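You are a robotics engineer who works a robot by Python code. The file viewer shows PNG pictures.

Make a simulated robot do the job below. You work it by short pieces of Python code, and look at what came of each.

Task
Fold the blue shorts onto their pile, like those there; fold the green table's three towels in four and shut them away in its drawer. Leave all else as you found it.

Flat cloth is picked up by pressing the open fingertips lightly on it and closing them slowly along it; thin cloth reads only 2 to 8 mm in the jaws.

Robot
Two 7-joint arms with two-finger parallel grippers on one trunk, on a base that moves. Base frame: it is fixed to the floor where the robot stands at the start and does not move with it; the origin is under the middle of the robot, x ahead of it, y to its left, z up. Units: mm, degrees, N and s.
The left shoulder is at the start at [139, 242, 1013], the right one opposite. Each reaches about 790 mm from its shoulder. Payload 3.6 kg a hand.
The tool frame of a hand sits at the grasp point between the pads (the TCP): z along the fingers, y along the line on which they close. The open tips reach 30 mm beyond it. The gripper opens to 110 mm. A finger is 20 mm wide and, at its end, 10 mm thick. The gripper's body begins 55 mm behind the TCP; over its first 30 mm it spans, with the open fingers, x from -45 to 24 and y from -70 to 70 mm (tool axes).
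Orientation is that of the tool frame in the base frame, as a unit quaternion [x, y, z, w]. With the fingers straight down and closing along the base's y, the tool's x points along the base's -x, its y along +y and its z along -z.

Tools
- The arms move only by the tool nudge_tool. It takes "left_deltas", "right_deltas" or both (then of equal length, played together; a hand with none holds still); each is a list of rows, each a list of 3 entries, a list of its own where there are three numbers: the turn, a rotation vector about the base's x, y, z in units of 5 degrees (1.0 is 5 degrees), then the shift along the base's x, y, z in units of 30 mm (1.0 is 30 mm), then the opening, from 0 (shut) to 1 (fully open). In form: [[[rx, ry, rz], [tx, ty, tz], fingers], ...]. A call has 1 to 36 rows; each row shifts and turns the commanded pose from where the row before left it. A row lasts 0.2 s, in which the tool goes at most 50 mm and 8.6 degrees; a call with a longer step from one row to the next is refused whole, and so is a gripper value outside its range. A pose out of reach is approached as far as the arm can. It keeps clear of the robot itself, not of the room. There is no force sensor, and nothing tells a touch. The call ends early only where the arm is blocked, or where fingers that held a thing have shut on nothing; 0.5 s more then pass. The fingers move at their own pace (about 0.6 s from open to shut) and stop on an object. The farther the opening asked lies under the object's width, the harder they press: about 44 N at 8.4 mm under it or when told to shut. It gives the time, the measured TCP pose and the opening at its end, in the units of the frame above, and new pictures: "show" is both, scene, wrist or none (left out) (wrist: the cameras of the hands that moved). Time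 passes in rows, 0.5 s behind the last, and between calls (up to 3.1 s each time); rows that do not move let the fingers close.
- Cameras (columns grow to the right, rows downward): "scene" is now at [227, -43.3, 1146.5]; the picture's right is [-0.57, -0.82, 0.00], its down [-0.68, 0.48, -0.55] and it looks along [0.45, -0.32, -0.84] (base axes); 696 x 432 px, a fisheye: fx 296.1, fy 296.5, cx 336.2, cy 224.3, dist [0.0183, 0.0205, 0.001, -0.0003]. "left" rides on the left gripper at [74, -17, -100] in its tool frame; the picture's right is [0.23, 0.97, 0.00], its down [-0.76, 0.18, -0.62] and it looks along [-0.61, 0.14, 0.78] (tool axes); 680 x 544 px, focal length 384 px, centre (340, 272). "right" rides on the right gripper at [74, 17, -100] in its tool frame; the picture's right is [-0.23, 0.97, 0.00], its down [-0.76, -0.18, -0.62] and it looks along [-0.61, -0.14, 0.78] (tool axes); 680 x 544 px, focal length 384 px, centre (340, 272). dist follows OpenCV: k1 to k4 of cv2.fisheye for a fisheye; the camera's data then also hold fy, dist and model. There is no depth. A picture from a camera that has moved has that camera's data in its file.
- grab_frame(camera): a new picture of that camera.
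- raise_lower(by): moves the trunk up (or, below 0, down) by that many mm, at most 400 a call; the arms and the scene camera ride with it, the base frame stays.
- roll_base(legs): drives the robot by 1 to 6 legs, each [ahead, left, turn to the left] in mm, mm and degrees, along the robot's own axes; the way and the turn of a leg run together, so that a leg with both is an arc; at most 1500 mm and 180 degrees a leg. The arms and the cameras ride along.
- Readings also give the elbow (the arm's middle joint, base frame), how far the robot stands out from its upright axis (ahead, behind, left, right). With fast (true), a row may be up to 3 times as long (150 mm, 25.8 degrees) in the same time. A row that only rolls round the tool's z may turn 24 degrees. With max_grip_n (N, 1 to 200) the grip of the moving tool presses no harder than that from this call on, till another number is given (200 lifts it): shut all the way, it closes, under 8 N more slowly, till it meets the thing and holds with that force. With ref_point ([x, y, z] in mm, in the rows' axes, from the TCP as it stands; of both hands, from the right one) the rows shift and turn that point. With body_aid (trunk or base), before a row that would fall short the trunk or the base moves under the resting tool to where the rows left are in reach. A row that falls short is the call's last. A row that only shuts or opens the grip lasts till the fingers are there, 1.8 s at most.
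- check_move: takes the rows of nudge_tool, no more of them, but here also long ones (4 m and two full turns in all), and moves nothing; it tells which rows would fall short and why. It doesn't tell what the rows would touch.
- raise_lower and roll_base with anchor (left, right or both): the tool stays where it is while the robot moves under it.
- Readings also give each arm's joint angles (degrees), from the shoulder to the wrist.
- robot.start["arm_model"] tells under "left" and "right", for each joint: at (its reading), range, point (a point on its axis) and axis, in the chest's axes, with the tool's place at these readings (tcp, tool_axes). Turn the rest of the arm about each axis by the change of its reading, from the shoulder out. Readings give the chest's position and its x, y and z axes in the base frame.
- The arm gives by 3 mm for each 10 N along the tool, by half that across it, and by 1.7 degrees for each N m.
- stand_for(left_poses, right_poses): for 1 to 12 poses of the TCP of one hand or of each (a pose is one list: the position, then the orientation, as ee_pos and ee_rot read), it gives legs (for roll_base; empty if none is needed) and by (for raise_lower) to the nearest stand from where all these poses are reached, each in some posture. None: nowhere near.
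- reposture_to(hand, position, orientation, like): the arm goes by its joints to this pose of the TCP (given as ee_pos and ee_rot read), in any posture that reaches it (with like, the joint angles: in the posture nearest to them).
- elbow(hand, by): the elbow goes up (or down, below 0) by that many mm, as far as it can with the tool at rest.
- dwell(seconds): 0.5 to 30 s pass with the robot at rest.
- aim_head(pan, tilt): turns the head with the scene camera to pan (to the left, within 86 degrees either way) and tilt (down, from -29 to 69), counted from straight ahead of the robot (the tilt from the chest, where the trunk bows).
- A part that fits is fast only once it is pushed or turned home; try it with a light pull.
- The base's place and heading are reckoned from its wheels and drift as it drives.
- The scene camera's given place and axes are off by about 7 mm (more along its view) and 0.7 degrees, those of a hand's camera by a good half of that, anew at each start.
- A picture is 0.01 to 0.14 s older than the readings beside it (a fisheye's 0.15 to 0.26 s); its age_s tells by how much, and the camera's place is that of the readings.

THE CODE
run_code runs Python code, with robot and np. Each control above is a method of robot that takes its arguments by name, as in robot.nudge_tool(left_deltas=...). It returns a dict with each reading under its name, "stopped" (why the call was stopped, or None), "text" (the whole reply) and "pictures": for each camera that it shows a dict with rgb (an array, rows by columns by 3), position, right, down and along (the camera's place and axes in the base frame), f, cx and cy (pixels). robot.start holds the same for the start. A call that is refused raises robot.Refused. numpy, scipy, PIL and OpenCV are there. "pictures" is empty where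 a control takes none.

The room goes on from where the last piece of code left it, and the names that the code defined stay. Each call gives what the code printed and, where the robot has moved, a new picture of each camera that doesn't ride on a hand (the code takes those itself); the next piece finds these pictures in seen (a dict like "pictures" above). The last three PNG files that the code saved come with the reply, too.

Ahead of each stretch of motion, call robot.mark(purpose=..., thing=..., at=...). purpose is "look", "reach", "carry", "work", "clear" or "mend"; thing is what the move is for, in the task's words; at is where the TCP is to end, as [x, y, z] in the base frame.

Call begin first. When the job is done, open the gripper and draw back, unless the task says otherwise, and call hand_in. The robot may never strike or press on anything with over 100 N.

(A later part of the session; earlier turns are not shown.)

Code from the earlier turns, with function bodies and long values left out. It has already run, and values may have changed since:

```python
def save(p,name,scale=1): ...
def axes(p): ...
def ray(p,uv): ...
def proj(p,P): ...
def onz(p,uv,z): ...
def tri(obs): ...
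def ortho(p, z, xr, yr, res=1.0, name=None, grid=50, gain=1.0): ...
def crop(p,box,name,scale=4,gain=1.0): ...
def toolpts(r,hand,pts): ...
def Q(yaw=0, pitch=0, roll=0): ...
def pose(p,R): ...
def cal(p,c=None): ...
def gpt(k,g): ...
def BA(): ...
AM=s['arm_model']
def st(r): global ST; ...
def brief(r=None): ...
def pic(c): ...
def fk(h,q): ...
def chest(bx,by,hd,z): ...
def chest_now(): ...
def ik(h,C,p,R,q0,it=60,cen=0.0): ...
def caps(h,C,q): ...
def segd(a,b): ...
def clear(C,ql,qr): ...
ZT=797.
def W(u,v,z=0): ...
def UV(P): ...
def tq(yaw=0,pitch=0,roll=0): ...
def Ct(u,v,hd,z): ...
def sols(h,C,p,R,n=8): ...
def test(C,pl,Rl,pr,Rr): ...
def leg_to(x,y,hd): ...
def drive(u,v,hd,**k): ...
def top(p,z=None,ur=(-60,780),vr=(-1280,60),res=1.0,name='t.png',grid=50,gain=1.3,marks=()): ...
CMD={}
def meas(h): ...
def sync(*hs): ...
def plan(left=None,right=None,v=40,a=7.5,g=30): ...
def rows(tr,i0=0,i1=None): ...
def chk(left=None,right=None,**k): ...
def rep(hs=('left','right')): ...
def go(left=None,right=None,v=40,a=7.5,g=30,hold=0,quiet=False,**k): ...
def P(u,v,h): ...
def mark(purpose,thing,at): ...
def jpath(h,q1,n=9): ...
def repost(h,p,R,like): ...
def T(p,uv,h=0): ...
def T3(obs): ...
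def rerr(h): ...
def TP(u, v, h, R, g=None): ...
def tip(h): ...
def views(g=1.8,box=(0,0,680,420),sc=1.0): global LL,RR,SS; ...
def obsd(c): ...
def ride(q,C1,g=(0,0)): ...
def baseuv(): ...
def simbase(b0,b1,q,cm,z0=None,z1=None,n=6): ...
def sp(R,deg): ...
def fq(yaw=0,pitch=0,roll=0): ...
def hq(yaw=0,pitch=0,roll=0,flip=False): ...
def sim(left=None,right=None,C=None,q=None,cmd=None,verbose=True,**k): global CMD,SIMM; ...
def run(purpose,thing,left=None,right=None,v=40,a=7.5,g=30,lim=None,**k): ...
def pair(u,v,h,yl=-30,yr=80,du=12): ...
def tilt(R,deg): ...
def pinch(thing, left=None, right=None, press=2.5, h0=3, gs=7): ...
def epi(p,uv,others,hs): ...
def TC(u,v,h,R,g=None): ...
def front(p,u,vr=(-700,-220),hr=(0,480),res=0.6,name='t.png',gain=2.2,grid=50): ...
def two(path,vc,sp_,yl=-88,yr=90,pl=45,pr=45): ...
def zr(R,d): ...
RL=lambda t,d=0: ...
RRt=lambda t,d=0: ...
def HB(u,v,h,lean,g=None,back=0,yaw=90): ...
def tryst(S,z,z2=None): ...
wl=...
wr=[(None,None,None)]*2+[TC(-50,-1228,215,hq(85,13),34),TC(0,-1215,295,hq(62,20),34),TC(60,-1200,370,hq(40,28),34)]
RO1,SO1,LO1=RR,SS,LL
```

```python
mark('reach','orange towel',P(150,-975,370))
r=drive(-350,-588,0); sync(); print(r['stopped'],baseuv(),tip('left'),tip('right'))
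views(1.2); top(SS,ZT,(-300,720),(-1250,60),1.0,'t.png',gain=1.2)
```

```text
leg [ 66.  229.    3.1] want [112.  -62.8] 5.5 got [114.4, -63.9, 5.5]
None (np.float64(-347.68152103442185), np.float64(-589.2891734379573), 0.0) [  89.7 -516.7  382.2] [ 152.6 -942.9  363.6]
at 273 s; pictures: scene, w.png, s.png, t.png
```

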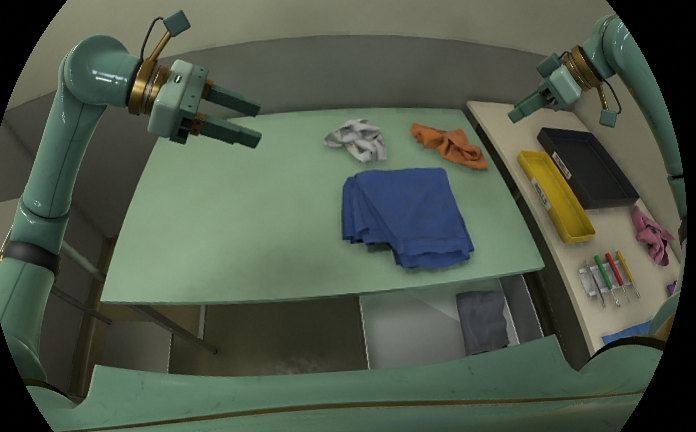

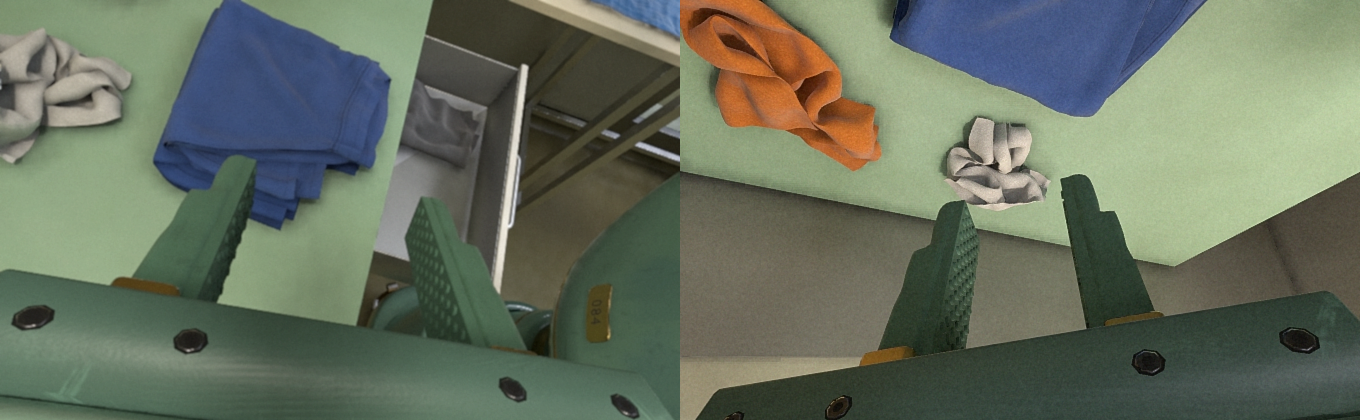

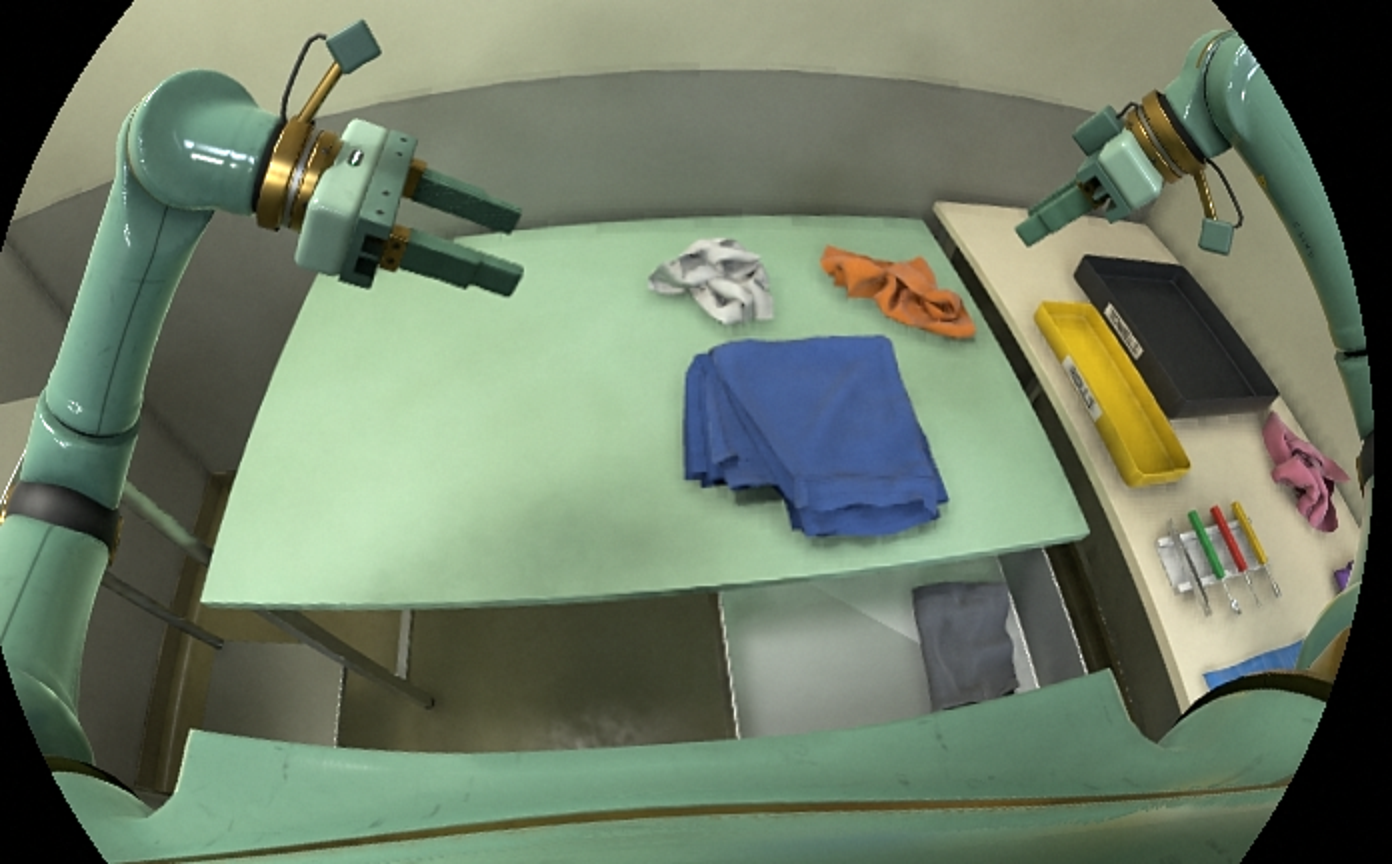

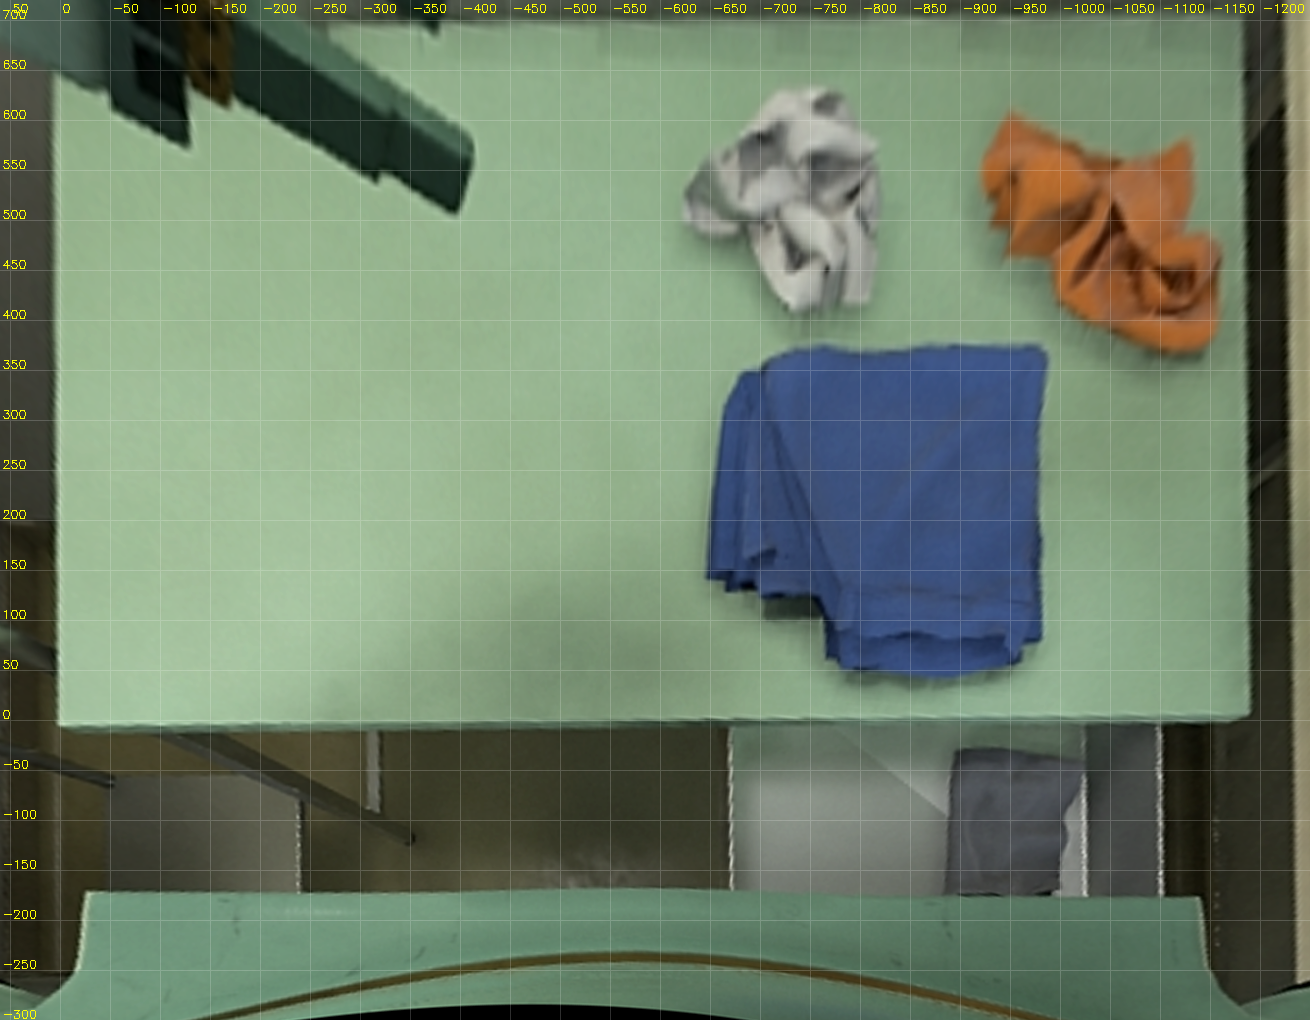

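```python
RO2,SO2,LO2=RR,SS,LL
crop(RR,(0,0,220,185),'c1.png',5,1.2); crop(RR,(255,105,380,220),'c2.png',8,1.0); crop(LL,(340,230,680,400),'c3.png',3,2.0)
print(T3([(RO1,(220+815/7,110+540/7)),(RO2,(194,106)),(SO2,(425,148))]))
```

```text
(array([ 454.5, -942.2,   10.6]), [1.6, 2.5, 1.3])
at 273 s; pictures: c1.png, c2.png, c3.png
```

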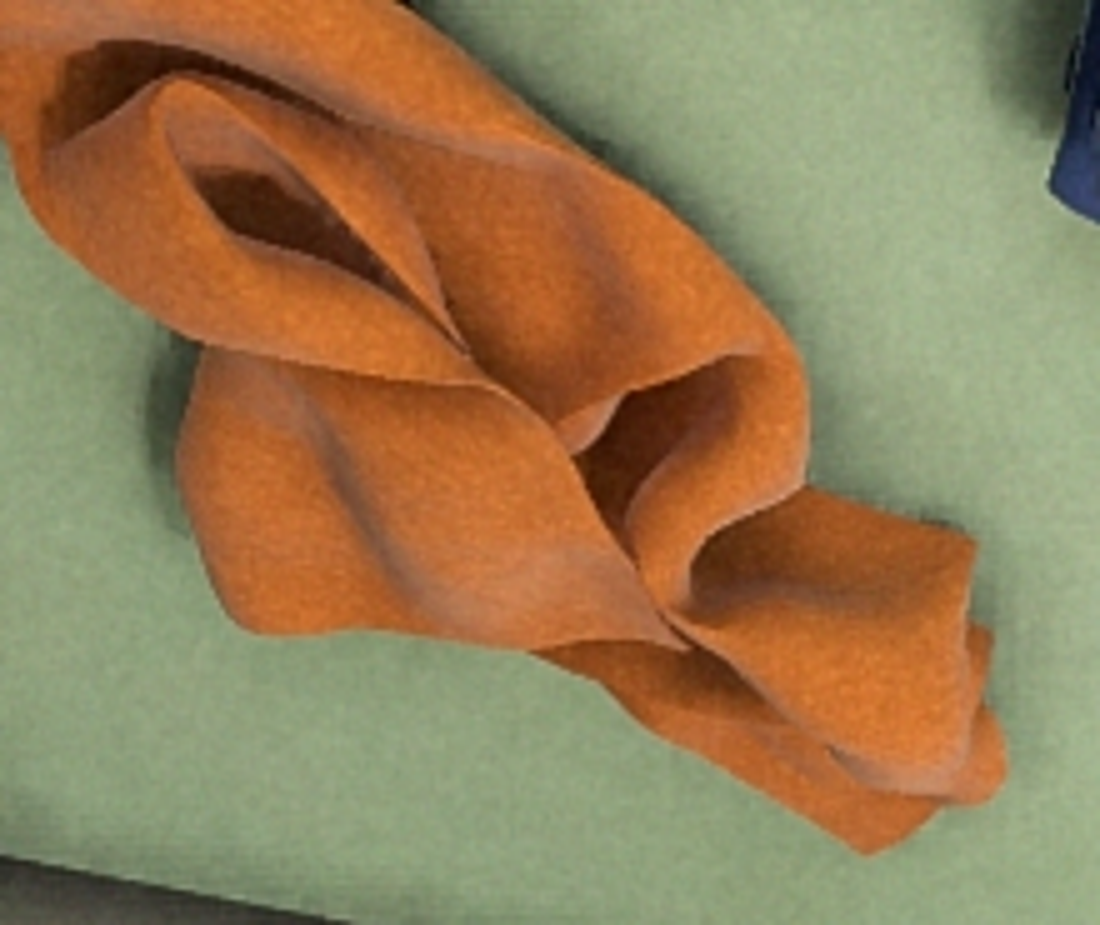

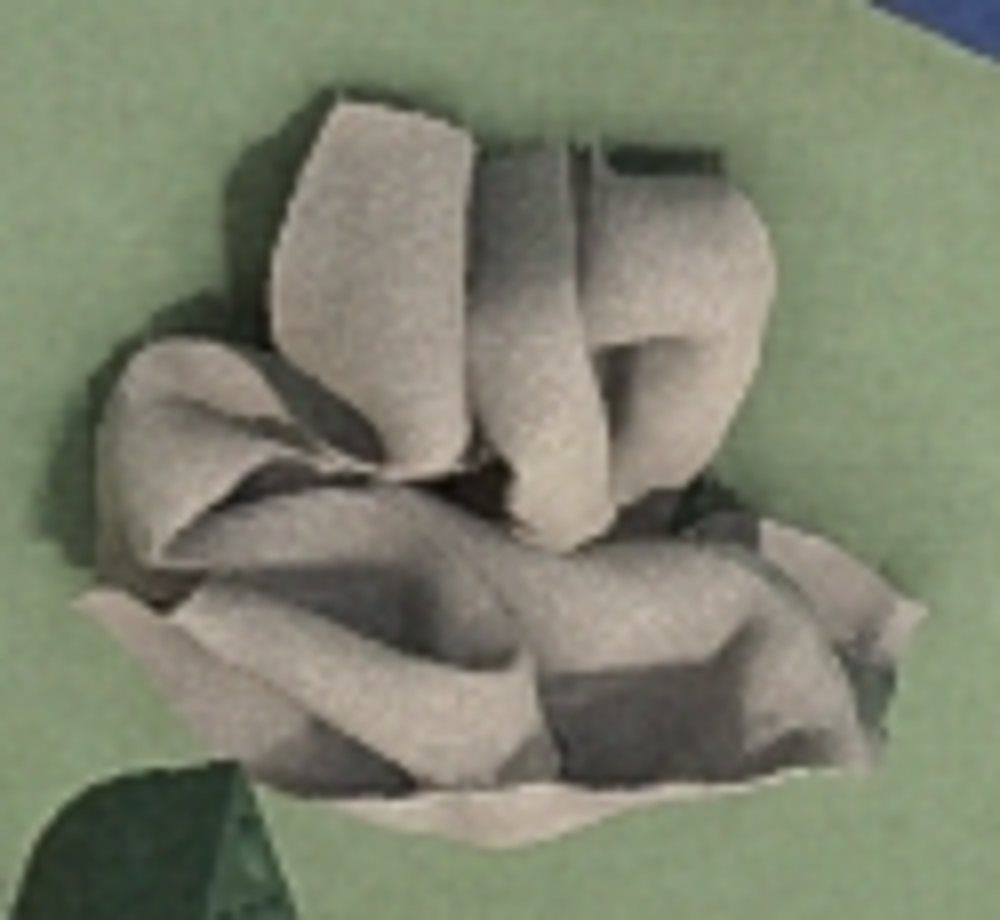

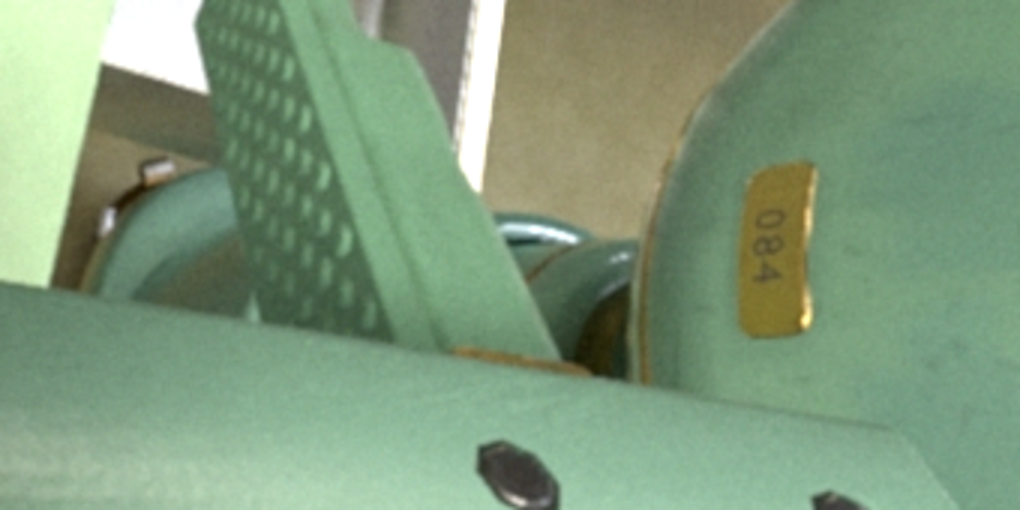

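```python
q0={h:np.array(ST[h+'_joint angles']) for h in AM}
def tryst(S,z,z2=None,vc=-465):
    C=Ct(*S,z); q=dict(q0); print('==',S,z,z2)
    cm={'left':list(TC(90,-517,280,hq(-84,55,0,1),60)),'right':list(TC(152,-943,190,hq(43,28),34))}
    for h in cm: q[h],e=ik(h,C,cm[h][0],cm[h][1],q[h])
    def step(name,l,r):
        nonlocal q,cm
        q=sim(l,r,C=C,q=q,cmd=cm,verbose=False); m,em,_=SIMM
        print(name,{h:round(e) for h,e in em.items()},{n:x[0] for n,x in m.items() if x[0]<50},[q[h].round().astype(int).tolist() for h in em])
        for h,w in(('left',l),('right',r)):
            if w: cm[h]=[w[-1][0],w[-1][1],0]
    step('orange',None,[TC(400,-965,110,hq(20,40)),TP(468,-957,3,hq(20,42))])
    step('lift',None,[TC(400,-900,350,hq(20,45)),TC(220,-560,470,hq(75,45))])
    if z2: C=Ct(*S,z2)
    for h in cm: q[h],e=ik(h,C,cm[h][0],cm[h][1],q[h])
    step('left',[TC(200,-470,250,hq(-82,82,0,1))],None)
    step('level',[TC(160,-345,390,hq(-88,45,0,1))],[TC(160,-570,390,hq(90,48))])
    step('lay0',*two([(85,383,0),(35,370,0),(52,330,0)],vc,226))
    step('lay1',*two([(130,272,3),(220,200,12),(285,172,20)],vc,226))
    step('fold',[TC(200,vc+113,150,RL(25)),TC(60,vc+113,30,RL(32))],[TC(200,vc-113,150,RRt(25)),TC(60,vc-113,30,RRt(32))])
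    step('centre',[TC(120,-300,100,RL(10)),TC(140,vc,8,hq(0,0))],[TC(100,-800,200,hq(80,20))])
for hd in(12,20): tryst((-348,-589,hd),1090); tryst((-348,-589,hd),1090,1190)
```

```text
== (-348, -589, 12) 1090 None
orange {'right': 0} {'table': 24} [[69, 50, -39, 49, 92, -61, -8]]
lift {'right': 0} {'table': 24} [[124, 28, -50, 76, 142, -118, 37]]
left {'left': 0} {} [[68, 22, -30, 90, -93, 83, -72]]
level {'left': 0, 'right': 0} {} [[118, 33, -59, 67, -99, 128, -91], [107, 37, -43, 99, 145, -109, 29]]
lay0 {'left': 0, 'right': 0} {'stand': 31} [[105, 53, -52, 105, -85, 110, -69], [104, 46, -44, 127, 142, -97, 41]]
lay1 {'left': 0, 'right': 0} {'stand': 31} [[94, 32, -64, 67, -94, 86, -104], [74, 38, -39, 101, 105, -89, -13]]
fold {'left': 0, 'right': 61} {'stand': 3, 'table': 11, 'dleft': 47} [[57, 71, -64, 129, -103, 41, -79], [47, 48, -63, 143, 48, -91, 24]]
centre {'left': 0, 'right': 97} {'stand': 1, 'table': 11, 'dleft': 47} [[107, 14, -103, 93, -116, 92, -140], [91, 84, -49, 130, 150, -113, 19]]
== (-348, -589, 12) 1090 1190
orange {'right': 0} {'table': 24} [[69, 50, -39, 49, 92, -61, -8]]
lift {'right': 0} {'table': 24} [[124, 28, -50, 76, 142, -118, 37]]
left {'left': 0} {} [[58, 19, -37, 72, -88, 84, -93]]
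level {'left': 0, 'right': 0} {} [[99, 34, -61, 68, -100, 119, -96], [85, 38, -43, 102, 133, -101, 16]]
lay0 {'left': 0, 'right': 0} {} [[85, 53, -55, 104, -90, 102, -77], [77, 48, -45, 130, 125, -91, 28]]
lay1 {'left': 0, 'right': 0} {} [[82, 21, -65, 42, -93, 85, -122], [58, 32, -39, 87, 97, -79, -32]]
fold {'left': 0, 'right': 0} {'stand': 42, 'table': 28} [[41, 59, -62, 109, -98, 38, -98], [21, 41, -54, 130, 35, -69, -1]]
centre {'left': 0, 'right': 0} {'stand': 35, 'table': 28} [[89, 8, -108, 74, -117, 81, -147], [56, 79, -41, 126, 127, -99, 6]]
== (-348, -589, 20) 1090 None
orange {'right': 0} {'table': 24} [[69, 70, -59, 58, 109, -47, -10]]
lift {'right': 0} {'table': 24} [[127, 41, -55, 84, 146, -117, 41]]
left {'left': 0} {} [[74, 11, -37, 79, -92, 85, -78]]
level {'left': 0, 'right': 0} {} [[121, 20, -65, 54, -97, 128, -99], [109, 52, -45, 106, 149, -106, 29]]
lay0 {'left': 0, 'right': 0} {'stand': 40} [[108, 40, -57, 97, -86, 110, -73], [107, 61, -44, 133, 146, -94, 40]]
lay1 {'left': 0, 'right': 0} {'stand': 40} [[99, 15, -69, 50, -92, 89, -112], [72, 57, -42, 109, 108, -78, -14]]
fold {'left': 0, 'right': 124} {'stand': 11, 'table': -16, 'dleft': 31} [[66, 58, -69, 122, -105, 48, -82], [44, 64, -65, 143, 40, -85, 33]]
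centre {'left': 0, 'right': 177} {'stand': 7, 'table': -16, 'dleft': 31} [[108, 1, -106, 82, -111, 89, -146], [64, 112, -31, 134, 151, -92, -4]]
== (-348, -589, 20) 1090 1190
orange {'right': 0} {'table': 24} [[69, 70, -59, 58, 109, -47, -10]]
lift {'right': 0} {'table': 24} [[127, 41, -55, 84, 146, -117, 41]]
left {'left': 0} {} [[66, 8, -43, 58, -87, 88, -101]]
level {'left': 0, 'right': 0} {} [[104, 20, -67, 53, -98, 120, -104], [85, 54, -45, 110, 135, -94, 15]]
lay0 {'left': 0, 'right': 0} {} [[90, 41, -62, 95, -90, 103, -81], [79, 63, -45, 137, 126, -83, 27]]
lay1 {'left': 10, 'right': 0} {} [[88, 3, -74, 22, -85, 86, -133], [56, 50, -44, 97, 100, -68, -29]]
fold {'left': 1275, 'right': 0} {'arms': 45, 'body': -53, 'table': 45} [[71, -21, -94, 3, -113, 163, -171], [21, 53, -58, 136, 25, -66, 15]]
centre {'left': 1262, 'right': 23} {'body': -37, 'table': -48, 'drawerfront': -4, 'dleft': 10, 'dfloor': 12} [[87, -5, -108, 61, -115, 83, -156], [36, 105, -33, 132, 128, -72, -10]]
at 273 s; pictures: none, as the robot has not moved
```

```python
mark('reach','orange towel',P(400,-965,130))
bu,bv,_=baseuv()
r=drive(bu,bv+3,12); sync(); print(r['stopped'],baseuv(),UV(np.array(ST['left_elbow'])))
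r=st(robot.raise_lower(by=-172)); sync(); print(r['stopped'],r['chest position'],tip('left'),tip('right'),UV(np.array(ST['left_elbow'])))
if not r['stopped']:
    run('reach','orange towel',None,[TC(330,-925,150,hq(32,33),34),TC(425,-968,80,hq(20,38),36)],v=[40,32])
views(1.2)
```

```text
leg [ 0.3  3.  12. ] want [114.1 -60.9] 17.5 got [112.7, -59.9, 18.0]
None (np.float64(-348.99031156156514), np.float64(-585.1446508652042), 12.5) [-181.36690127 -110.9274408  1141.        ]
None [194.5, -36.4, 1097.5] [  62.6 -422.   211.2] [ 215.4 -825.   192.4] [-161.9732401   -64.97468347  995.8       ]
sim 8 err {'right': 0.0} {'stand': (39, 8), 'table': (105, 8)}
   right [68, 60, -38, 65, 95, -74, 6] elb [   11. -1023.  1012.]
8 rows: every row is in reach
8 rows, chest [195.4, -36.3, 1097.4]
right uvh [ 408.4 -974.1  101.9] err [ 0.5  0.1 -1.3] 0.2 gap 34.7 q [68, 60, -38, 65, 95, -74, 7]
at 279 s; pictures: scene, w.png, s.png
```

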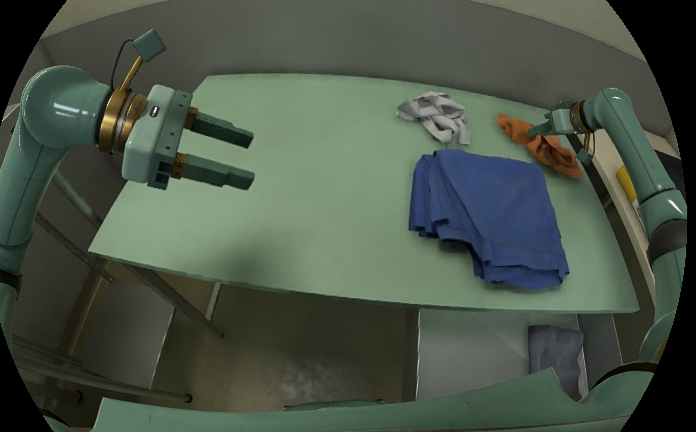

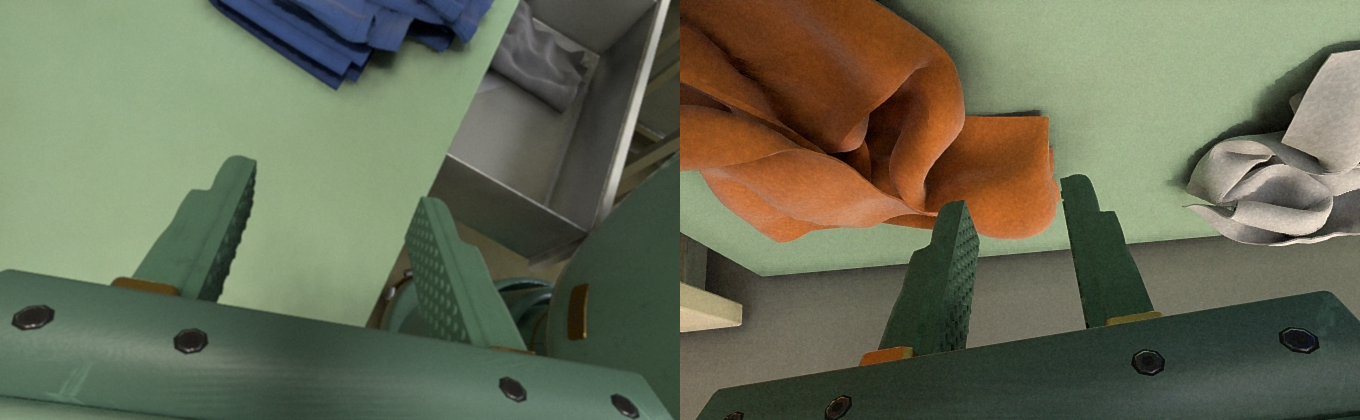

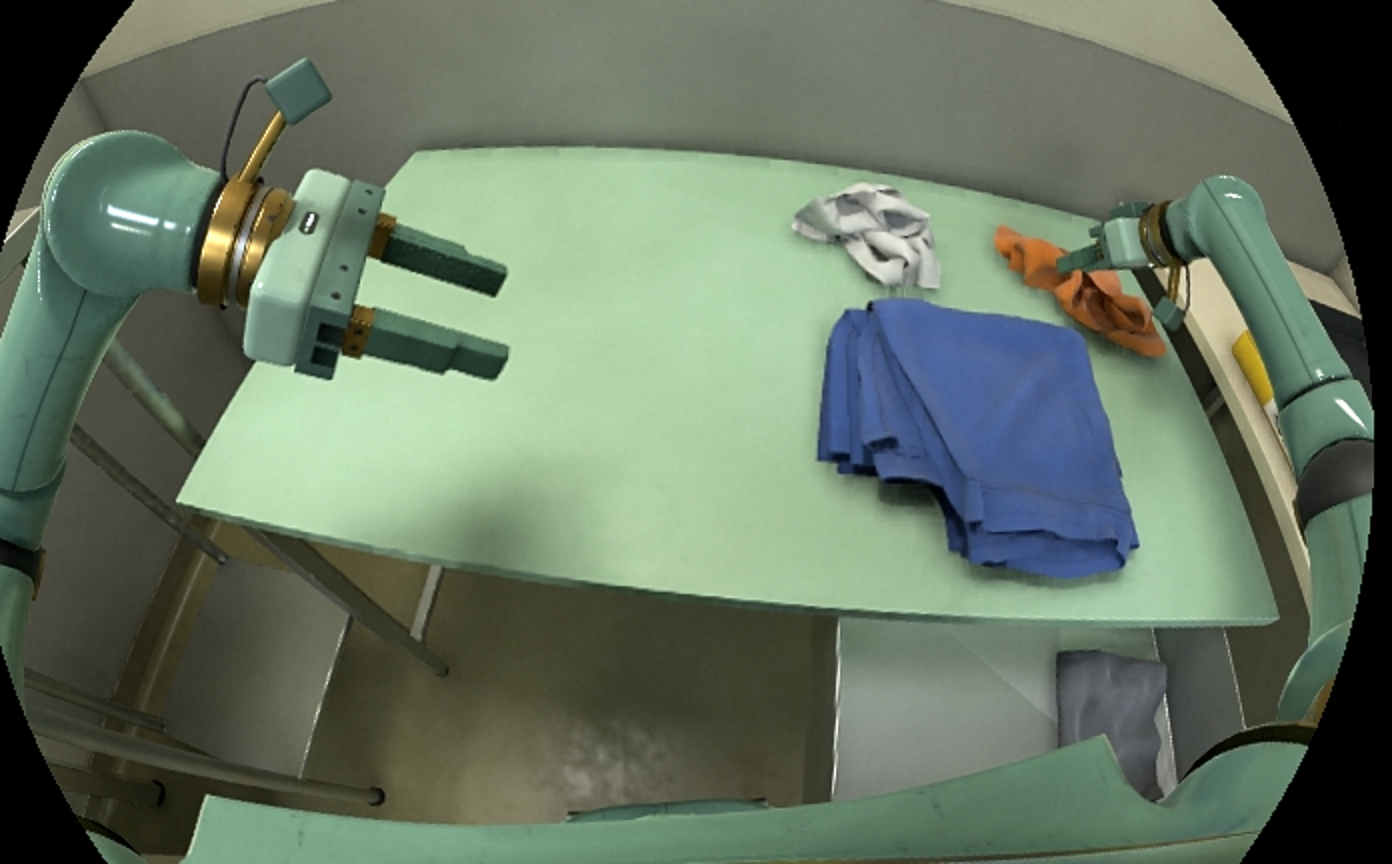

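```python
RO3=RR
crop(RR,(230,80,420,250),'c1.png',5,1.4)
for h in(4,10,16): print(h,T(RR,[(368,117),(285,117),(373,148),(375,175)],h).tolist(),T(RO2,[(195,108),(162,97),(198,126)],h).tolist(),T(SS,[(514,141),(505,134)],h).tolist())
top(RR,ZT+8,(380,580),(-1060,-880),0.25,'t.png',gain=1.4,grid=20); top(SS,ZT,(-100,720),(-1250,60),1.2,'t2.png',gain=1.2)
```

```text
4 [[469.0, -932.0], [467.7, -977.9], [499.3, -921.4], [533.7, -911.2]] [[461.9, -937.1], [461.5, -979.0], [492.8, -926.1]] [[468.8, -954.0], [493.2, -932.7]]
10 [[461.1, -935.0], [459.9, -978.8], [490.0, -924.8], [522.9, -915.0]] [[456.4, -938.1], [456.0, -979.5], [486.8, -927.3]] [[460.1, -948.5], [484.1, -927.5]]
16 [[453.2, -937.9], [452.0, -979.6], [480.8, -928.2], [512.1, -918.9]] [[450.8, -939.2], [450.4, -980.0], [480.8, -928.5]] [[451.4, -943.0], [475.1, -922.3]]
at 279 s; pictures: c1.png, t.png, t2.png
```

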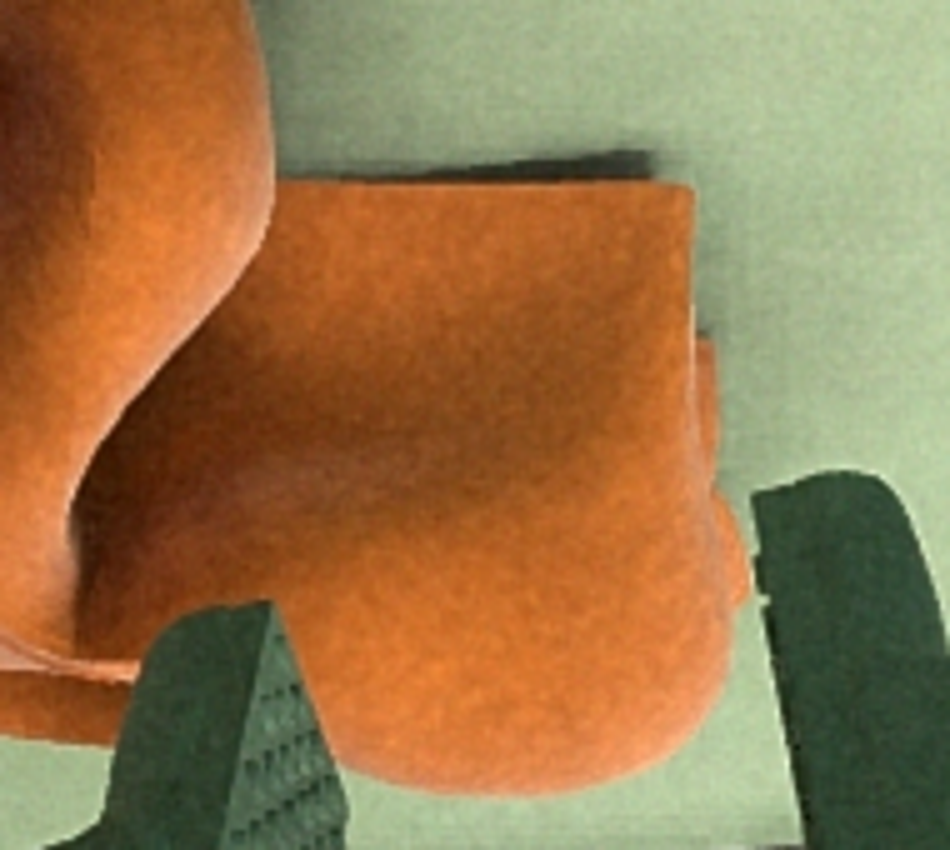

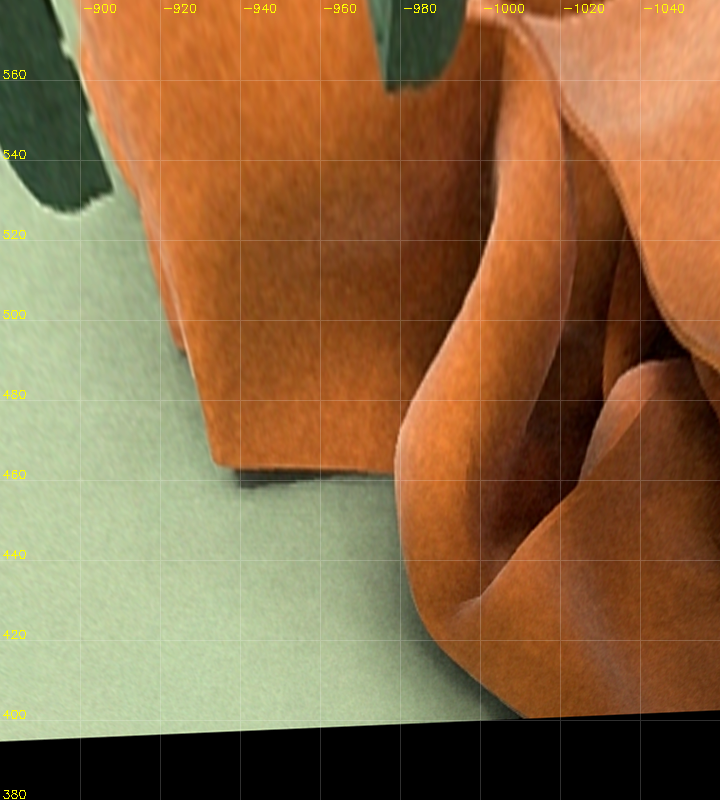

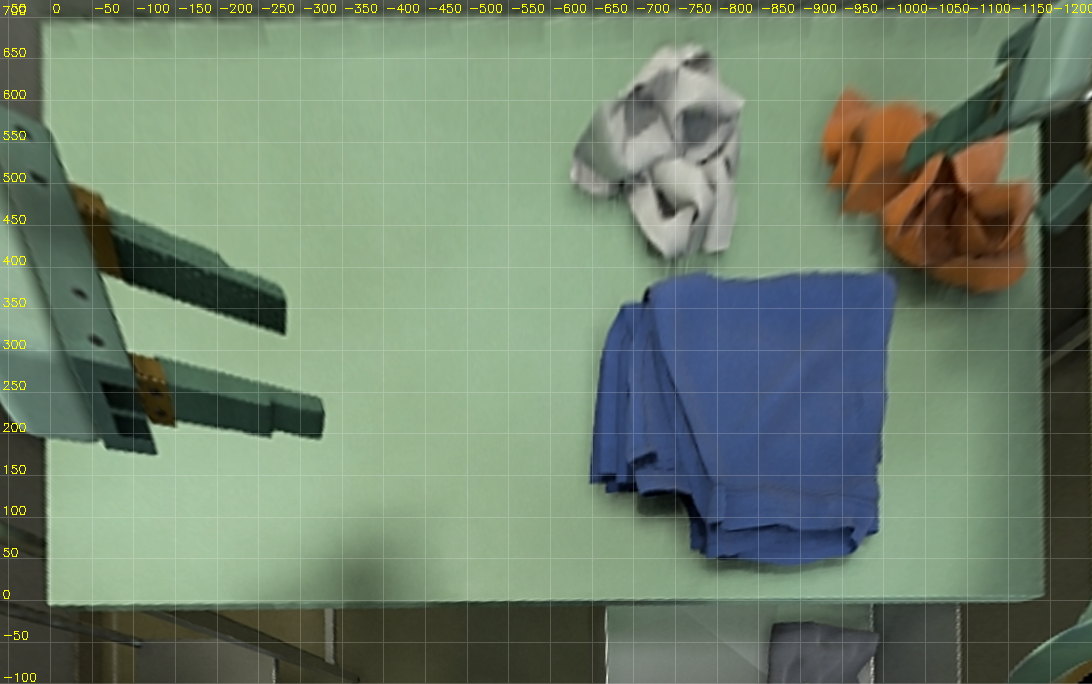

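```python
Rg=hq(22,36)
run('reach','orange towel',None,[TP(464,-951,42,Rg,36),TP(471,-947,18,Rg,36),TP(471,-947,4,Rg)],v=[25,18,8])
t=tip('right'); print(t,rerr('right')); RO4=pic('right')
mark('work','orange towel',TP(471,-947,2,Rg)[0]); go(None,[TP(471,-947,min(t[2]-2,2),Rg,30),(None,None,0)],g=7,hold=1)
print(tip('right'),ST['right_finger_gap'])
views(1.3); crop(RO4,(150,40,520,330),'s.png',2.5,1.4); crop(RR,(150,40,520,330),'c1.png',2.5,1.4)
```

```text
sim 6 err {'right': 0.0} {'stand': (39, 6), 'table': (40, 6)}
   right [75, 43, -38, 36, 90, -69, -12] elb [  66. -950.  999.]
6 rows: every row is in reach
6 rows, chest [194.3, -36.0, 1097.8]
right uvh [ 456.  -953.2   36.5] err [1.1 0.3 3.1] 0.5 gap 34.6 q [76, 44, -38, 36, 90, -69, -12]
[ 472.3 -946.7    7.2] [ 0.05 -0.44 -0.14]
7 rows, chest [194.3, -36.0, 1097.6]
right uvh [ 455.9 -953.5   36.5] err [1.  0.  5.1] 0.9 gap 2.4 q [75, 44, -38, 37, 90, -68, -12]
[ 472.4 -947.1    7.2] 2.4
at 282 s; pictures: scene, w.png, s.png, c1.png
```

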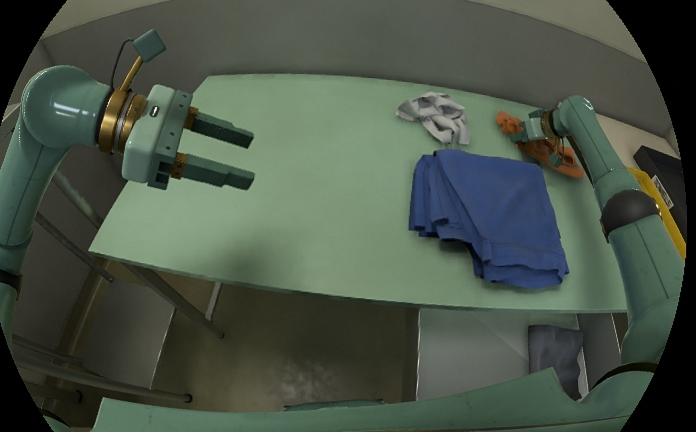

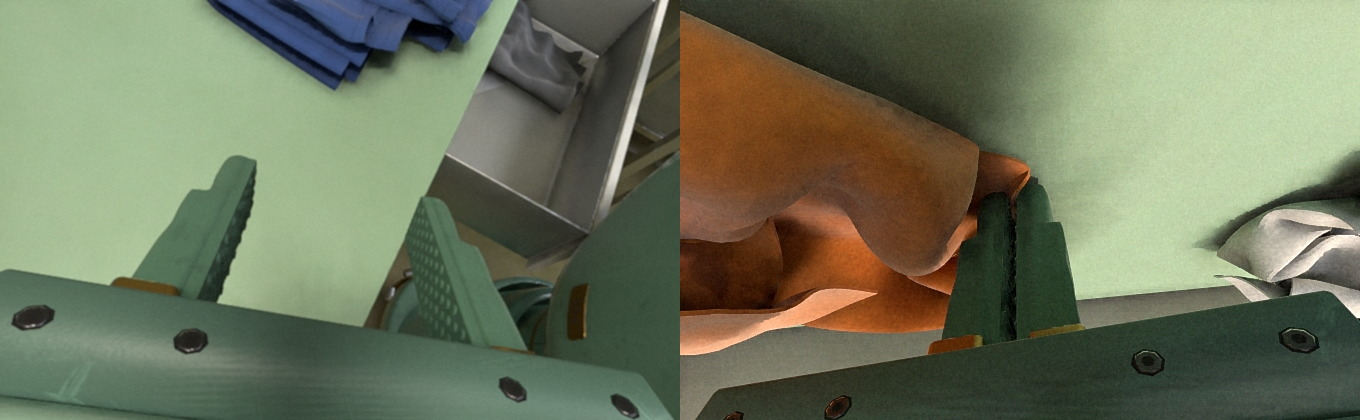

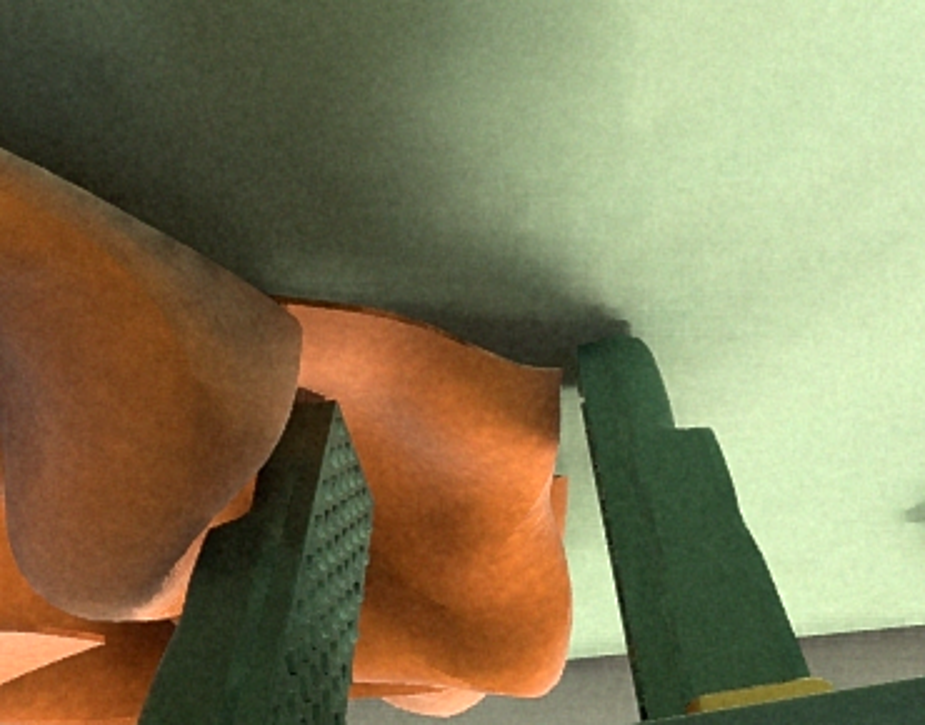

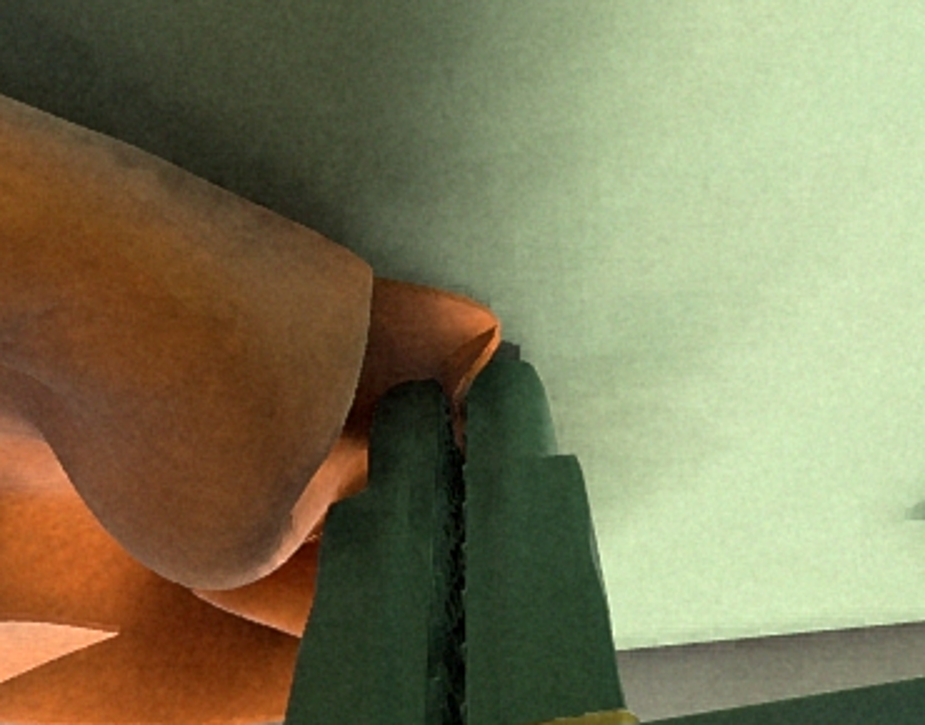

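```python
run('work','orange towel',None,[TC(472,-950,60,hq(22,36)),TC(462,-975,230,hq(20,44)),TC(415,-965,440,hq(12,60))],v=[14,28,36])
print(ST['right_finger_gap']); views(1.3)
```

```text
sim 16 err {'right': 0.0} {'stand': (38, 0), 'table': (38, 0)}
   right [107, 56, -34, 66, 93, -99, 28] elb [   40. -1005.  1127.]
16 rows: every row is in reach
16 rows, chest [195.5, -36.2, 1097.3]
right uvh [ 390.6 -969.9  454.1] err [ 0.6  0.4 -0.7] 0.2 gap 2.4 q [107, 57, -35, 67, 93, -99, 28]
2.4
at 286 s; pictures: scene, w.png, s.png
```

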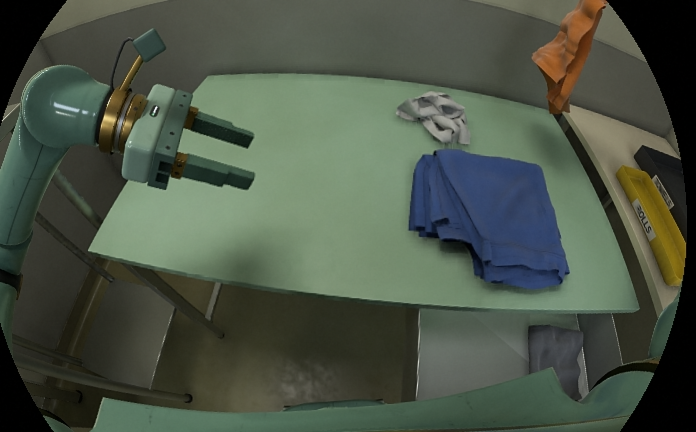

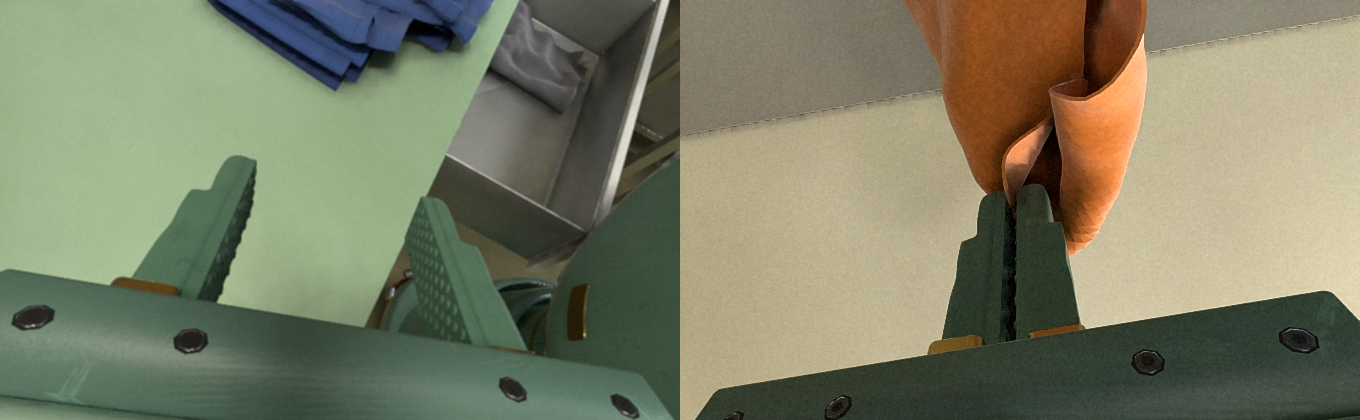

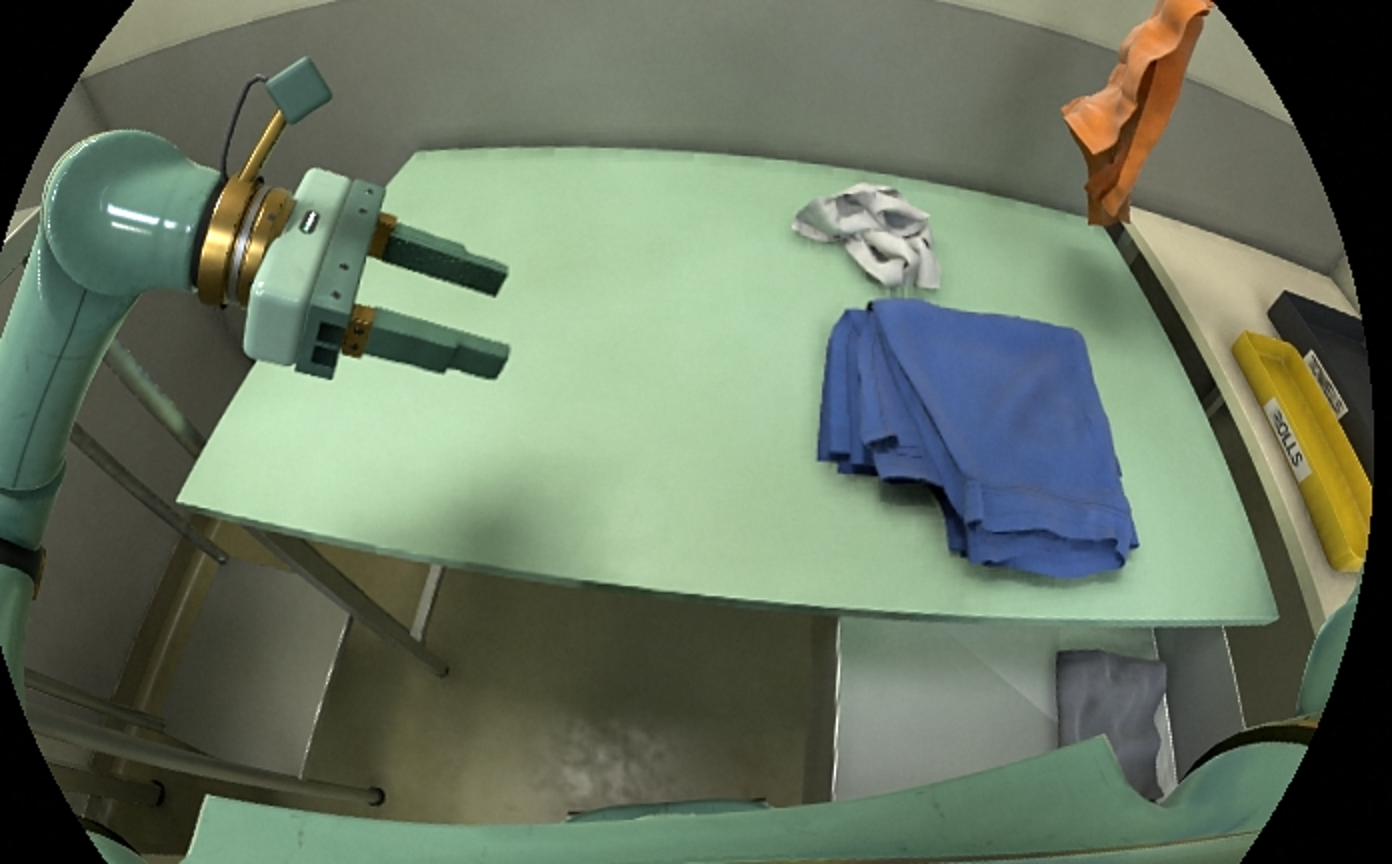

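```python
mark('work','orange towel',P(200,-600,500))
r=st(robot.raise_lower(by=88)); sync(); print(r['stopped'],r['chest position'],tip('left'),tip('right'),CMD['right'][2],CMD['left'][2])
run('work','orange towel',[TC(110,-390,285,hq(-76,66,0,1),66),TC(160,-380,260,hq(-82,80,0,1),70)],[TC(320,-800,520,hq(40,52)),TC(200,-590,480,hq(72,40))],v=36)
r=st(robot.aim_head(pan=-5,tilt=40)); sync()
print(ST['right_finger_gap'],UV(np.array(ST['left_elbow']))); views(1.2)
```

```text
None [165.4, -46.0, 1185.2] [  64.4 -422.1  296.8] [ 418.1 -965.1  517.3] 0.0 60.0
sim 12 err {'left': 0.0, 'right': 0.0} {'stand': (45, 1)}
   left [62, 37, -44, 80, -73, 84, -96] elb [-151. -119. 1043.]
   right [106, 35, -49, 89, 137, -117, 40] elb [  69. -906. 1237.]
12 rows: every row is in reach
12 rows, chest [164.6, -45.9, 1184.6]
left uvh [ 154.6 -350.8  266.4] err [-1.4  0.4  1.3] 0.6 gap 69.8 q [61, 37, -42, 81, -74, 85, -96]
right uvh [ 192.1 -607.   504.2] err [-2.   1.   1.6] 0.5 gap 2.4 q [104, 32, -43, 89, 137, -124, 45]
2.4 [-153.08137675 -120.7838652  1038.2       ]
at 293 s; pictures: scene, w.png, s.png
```

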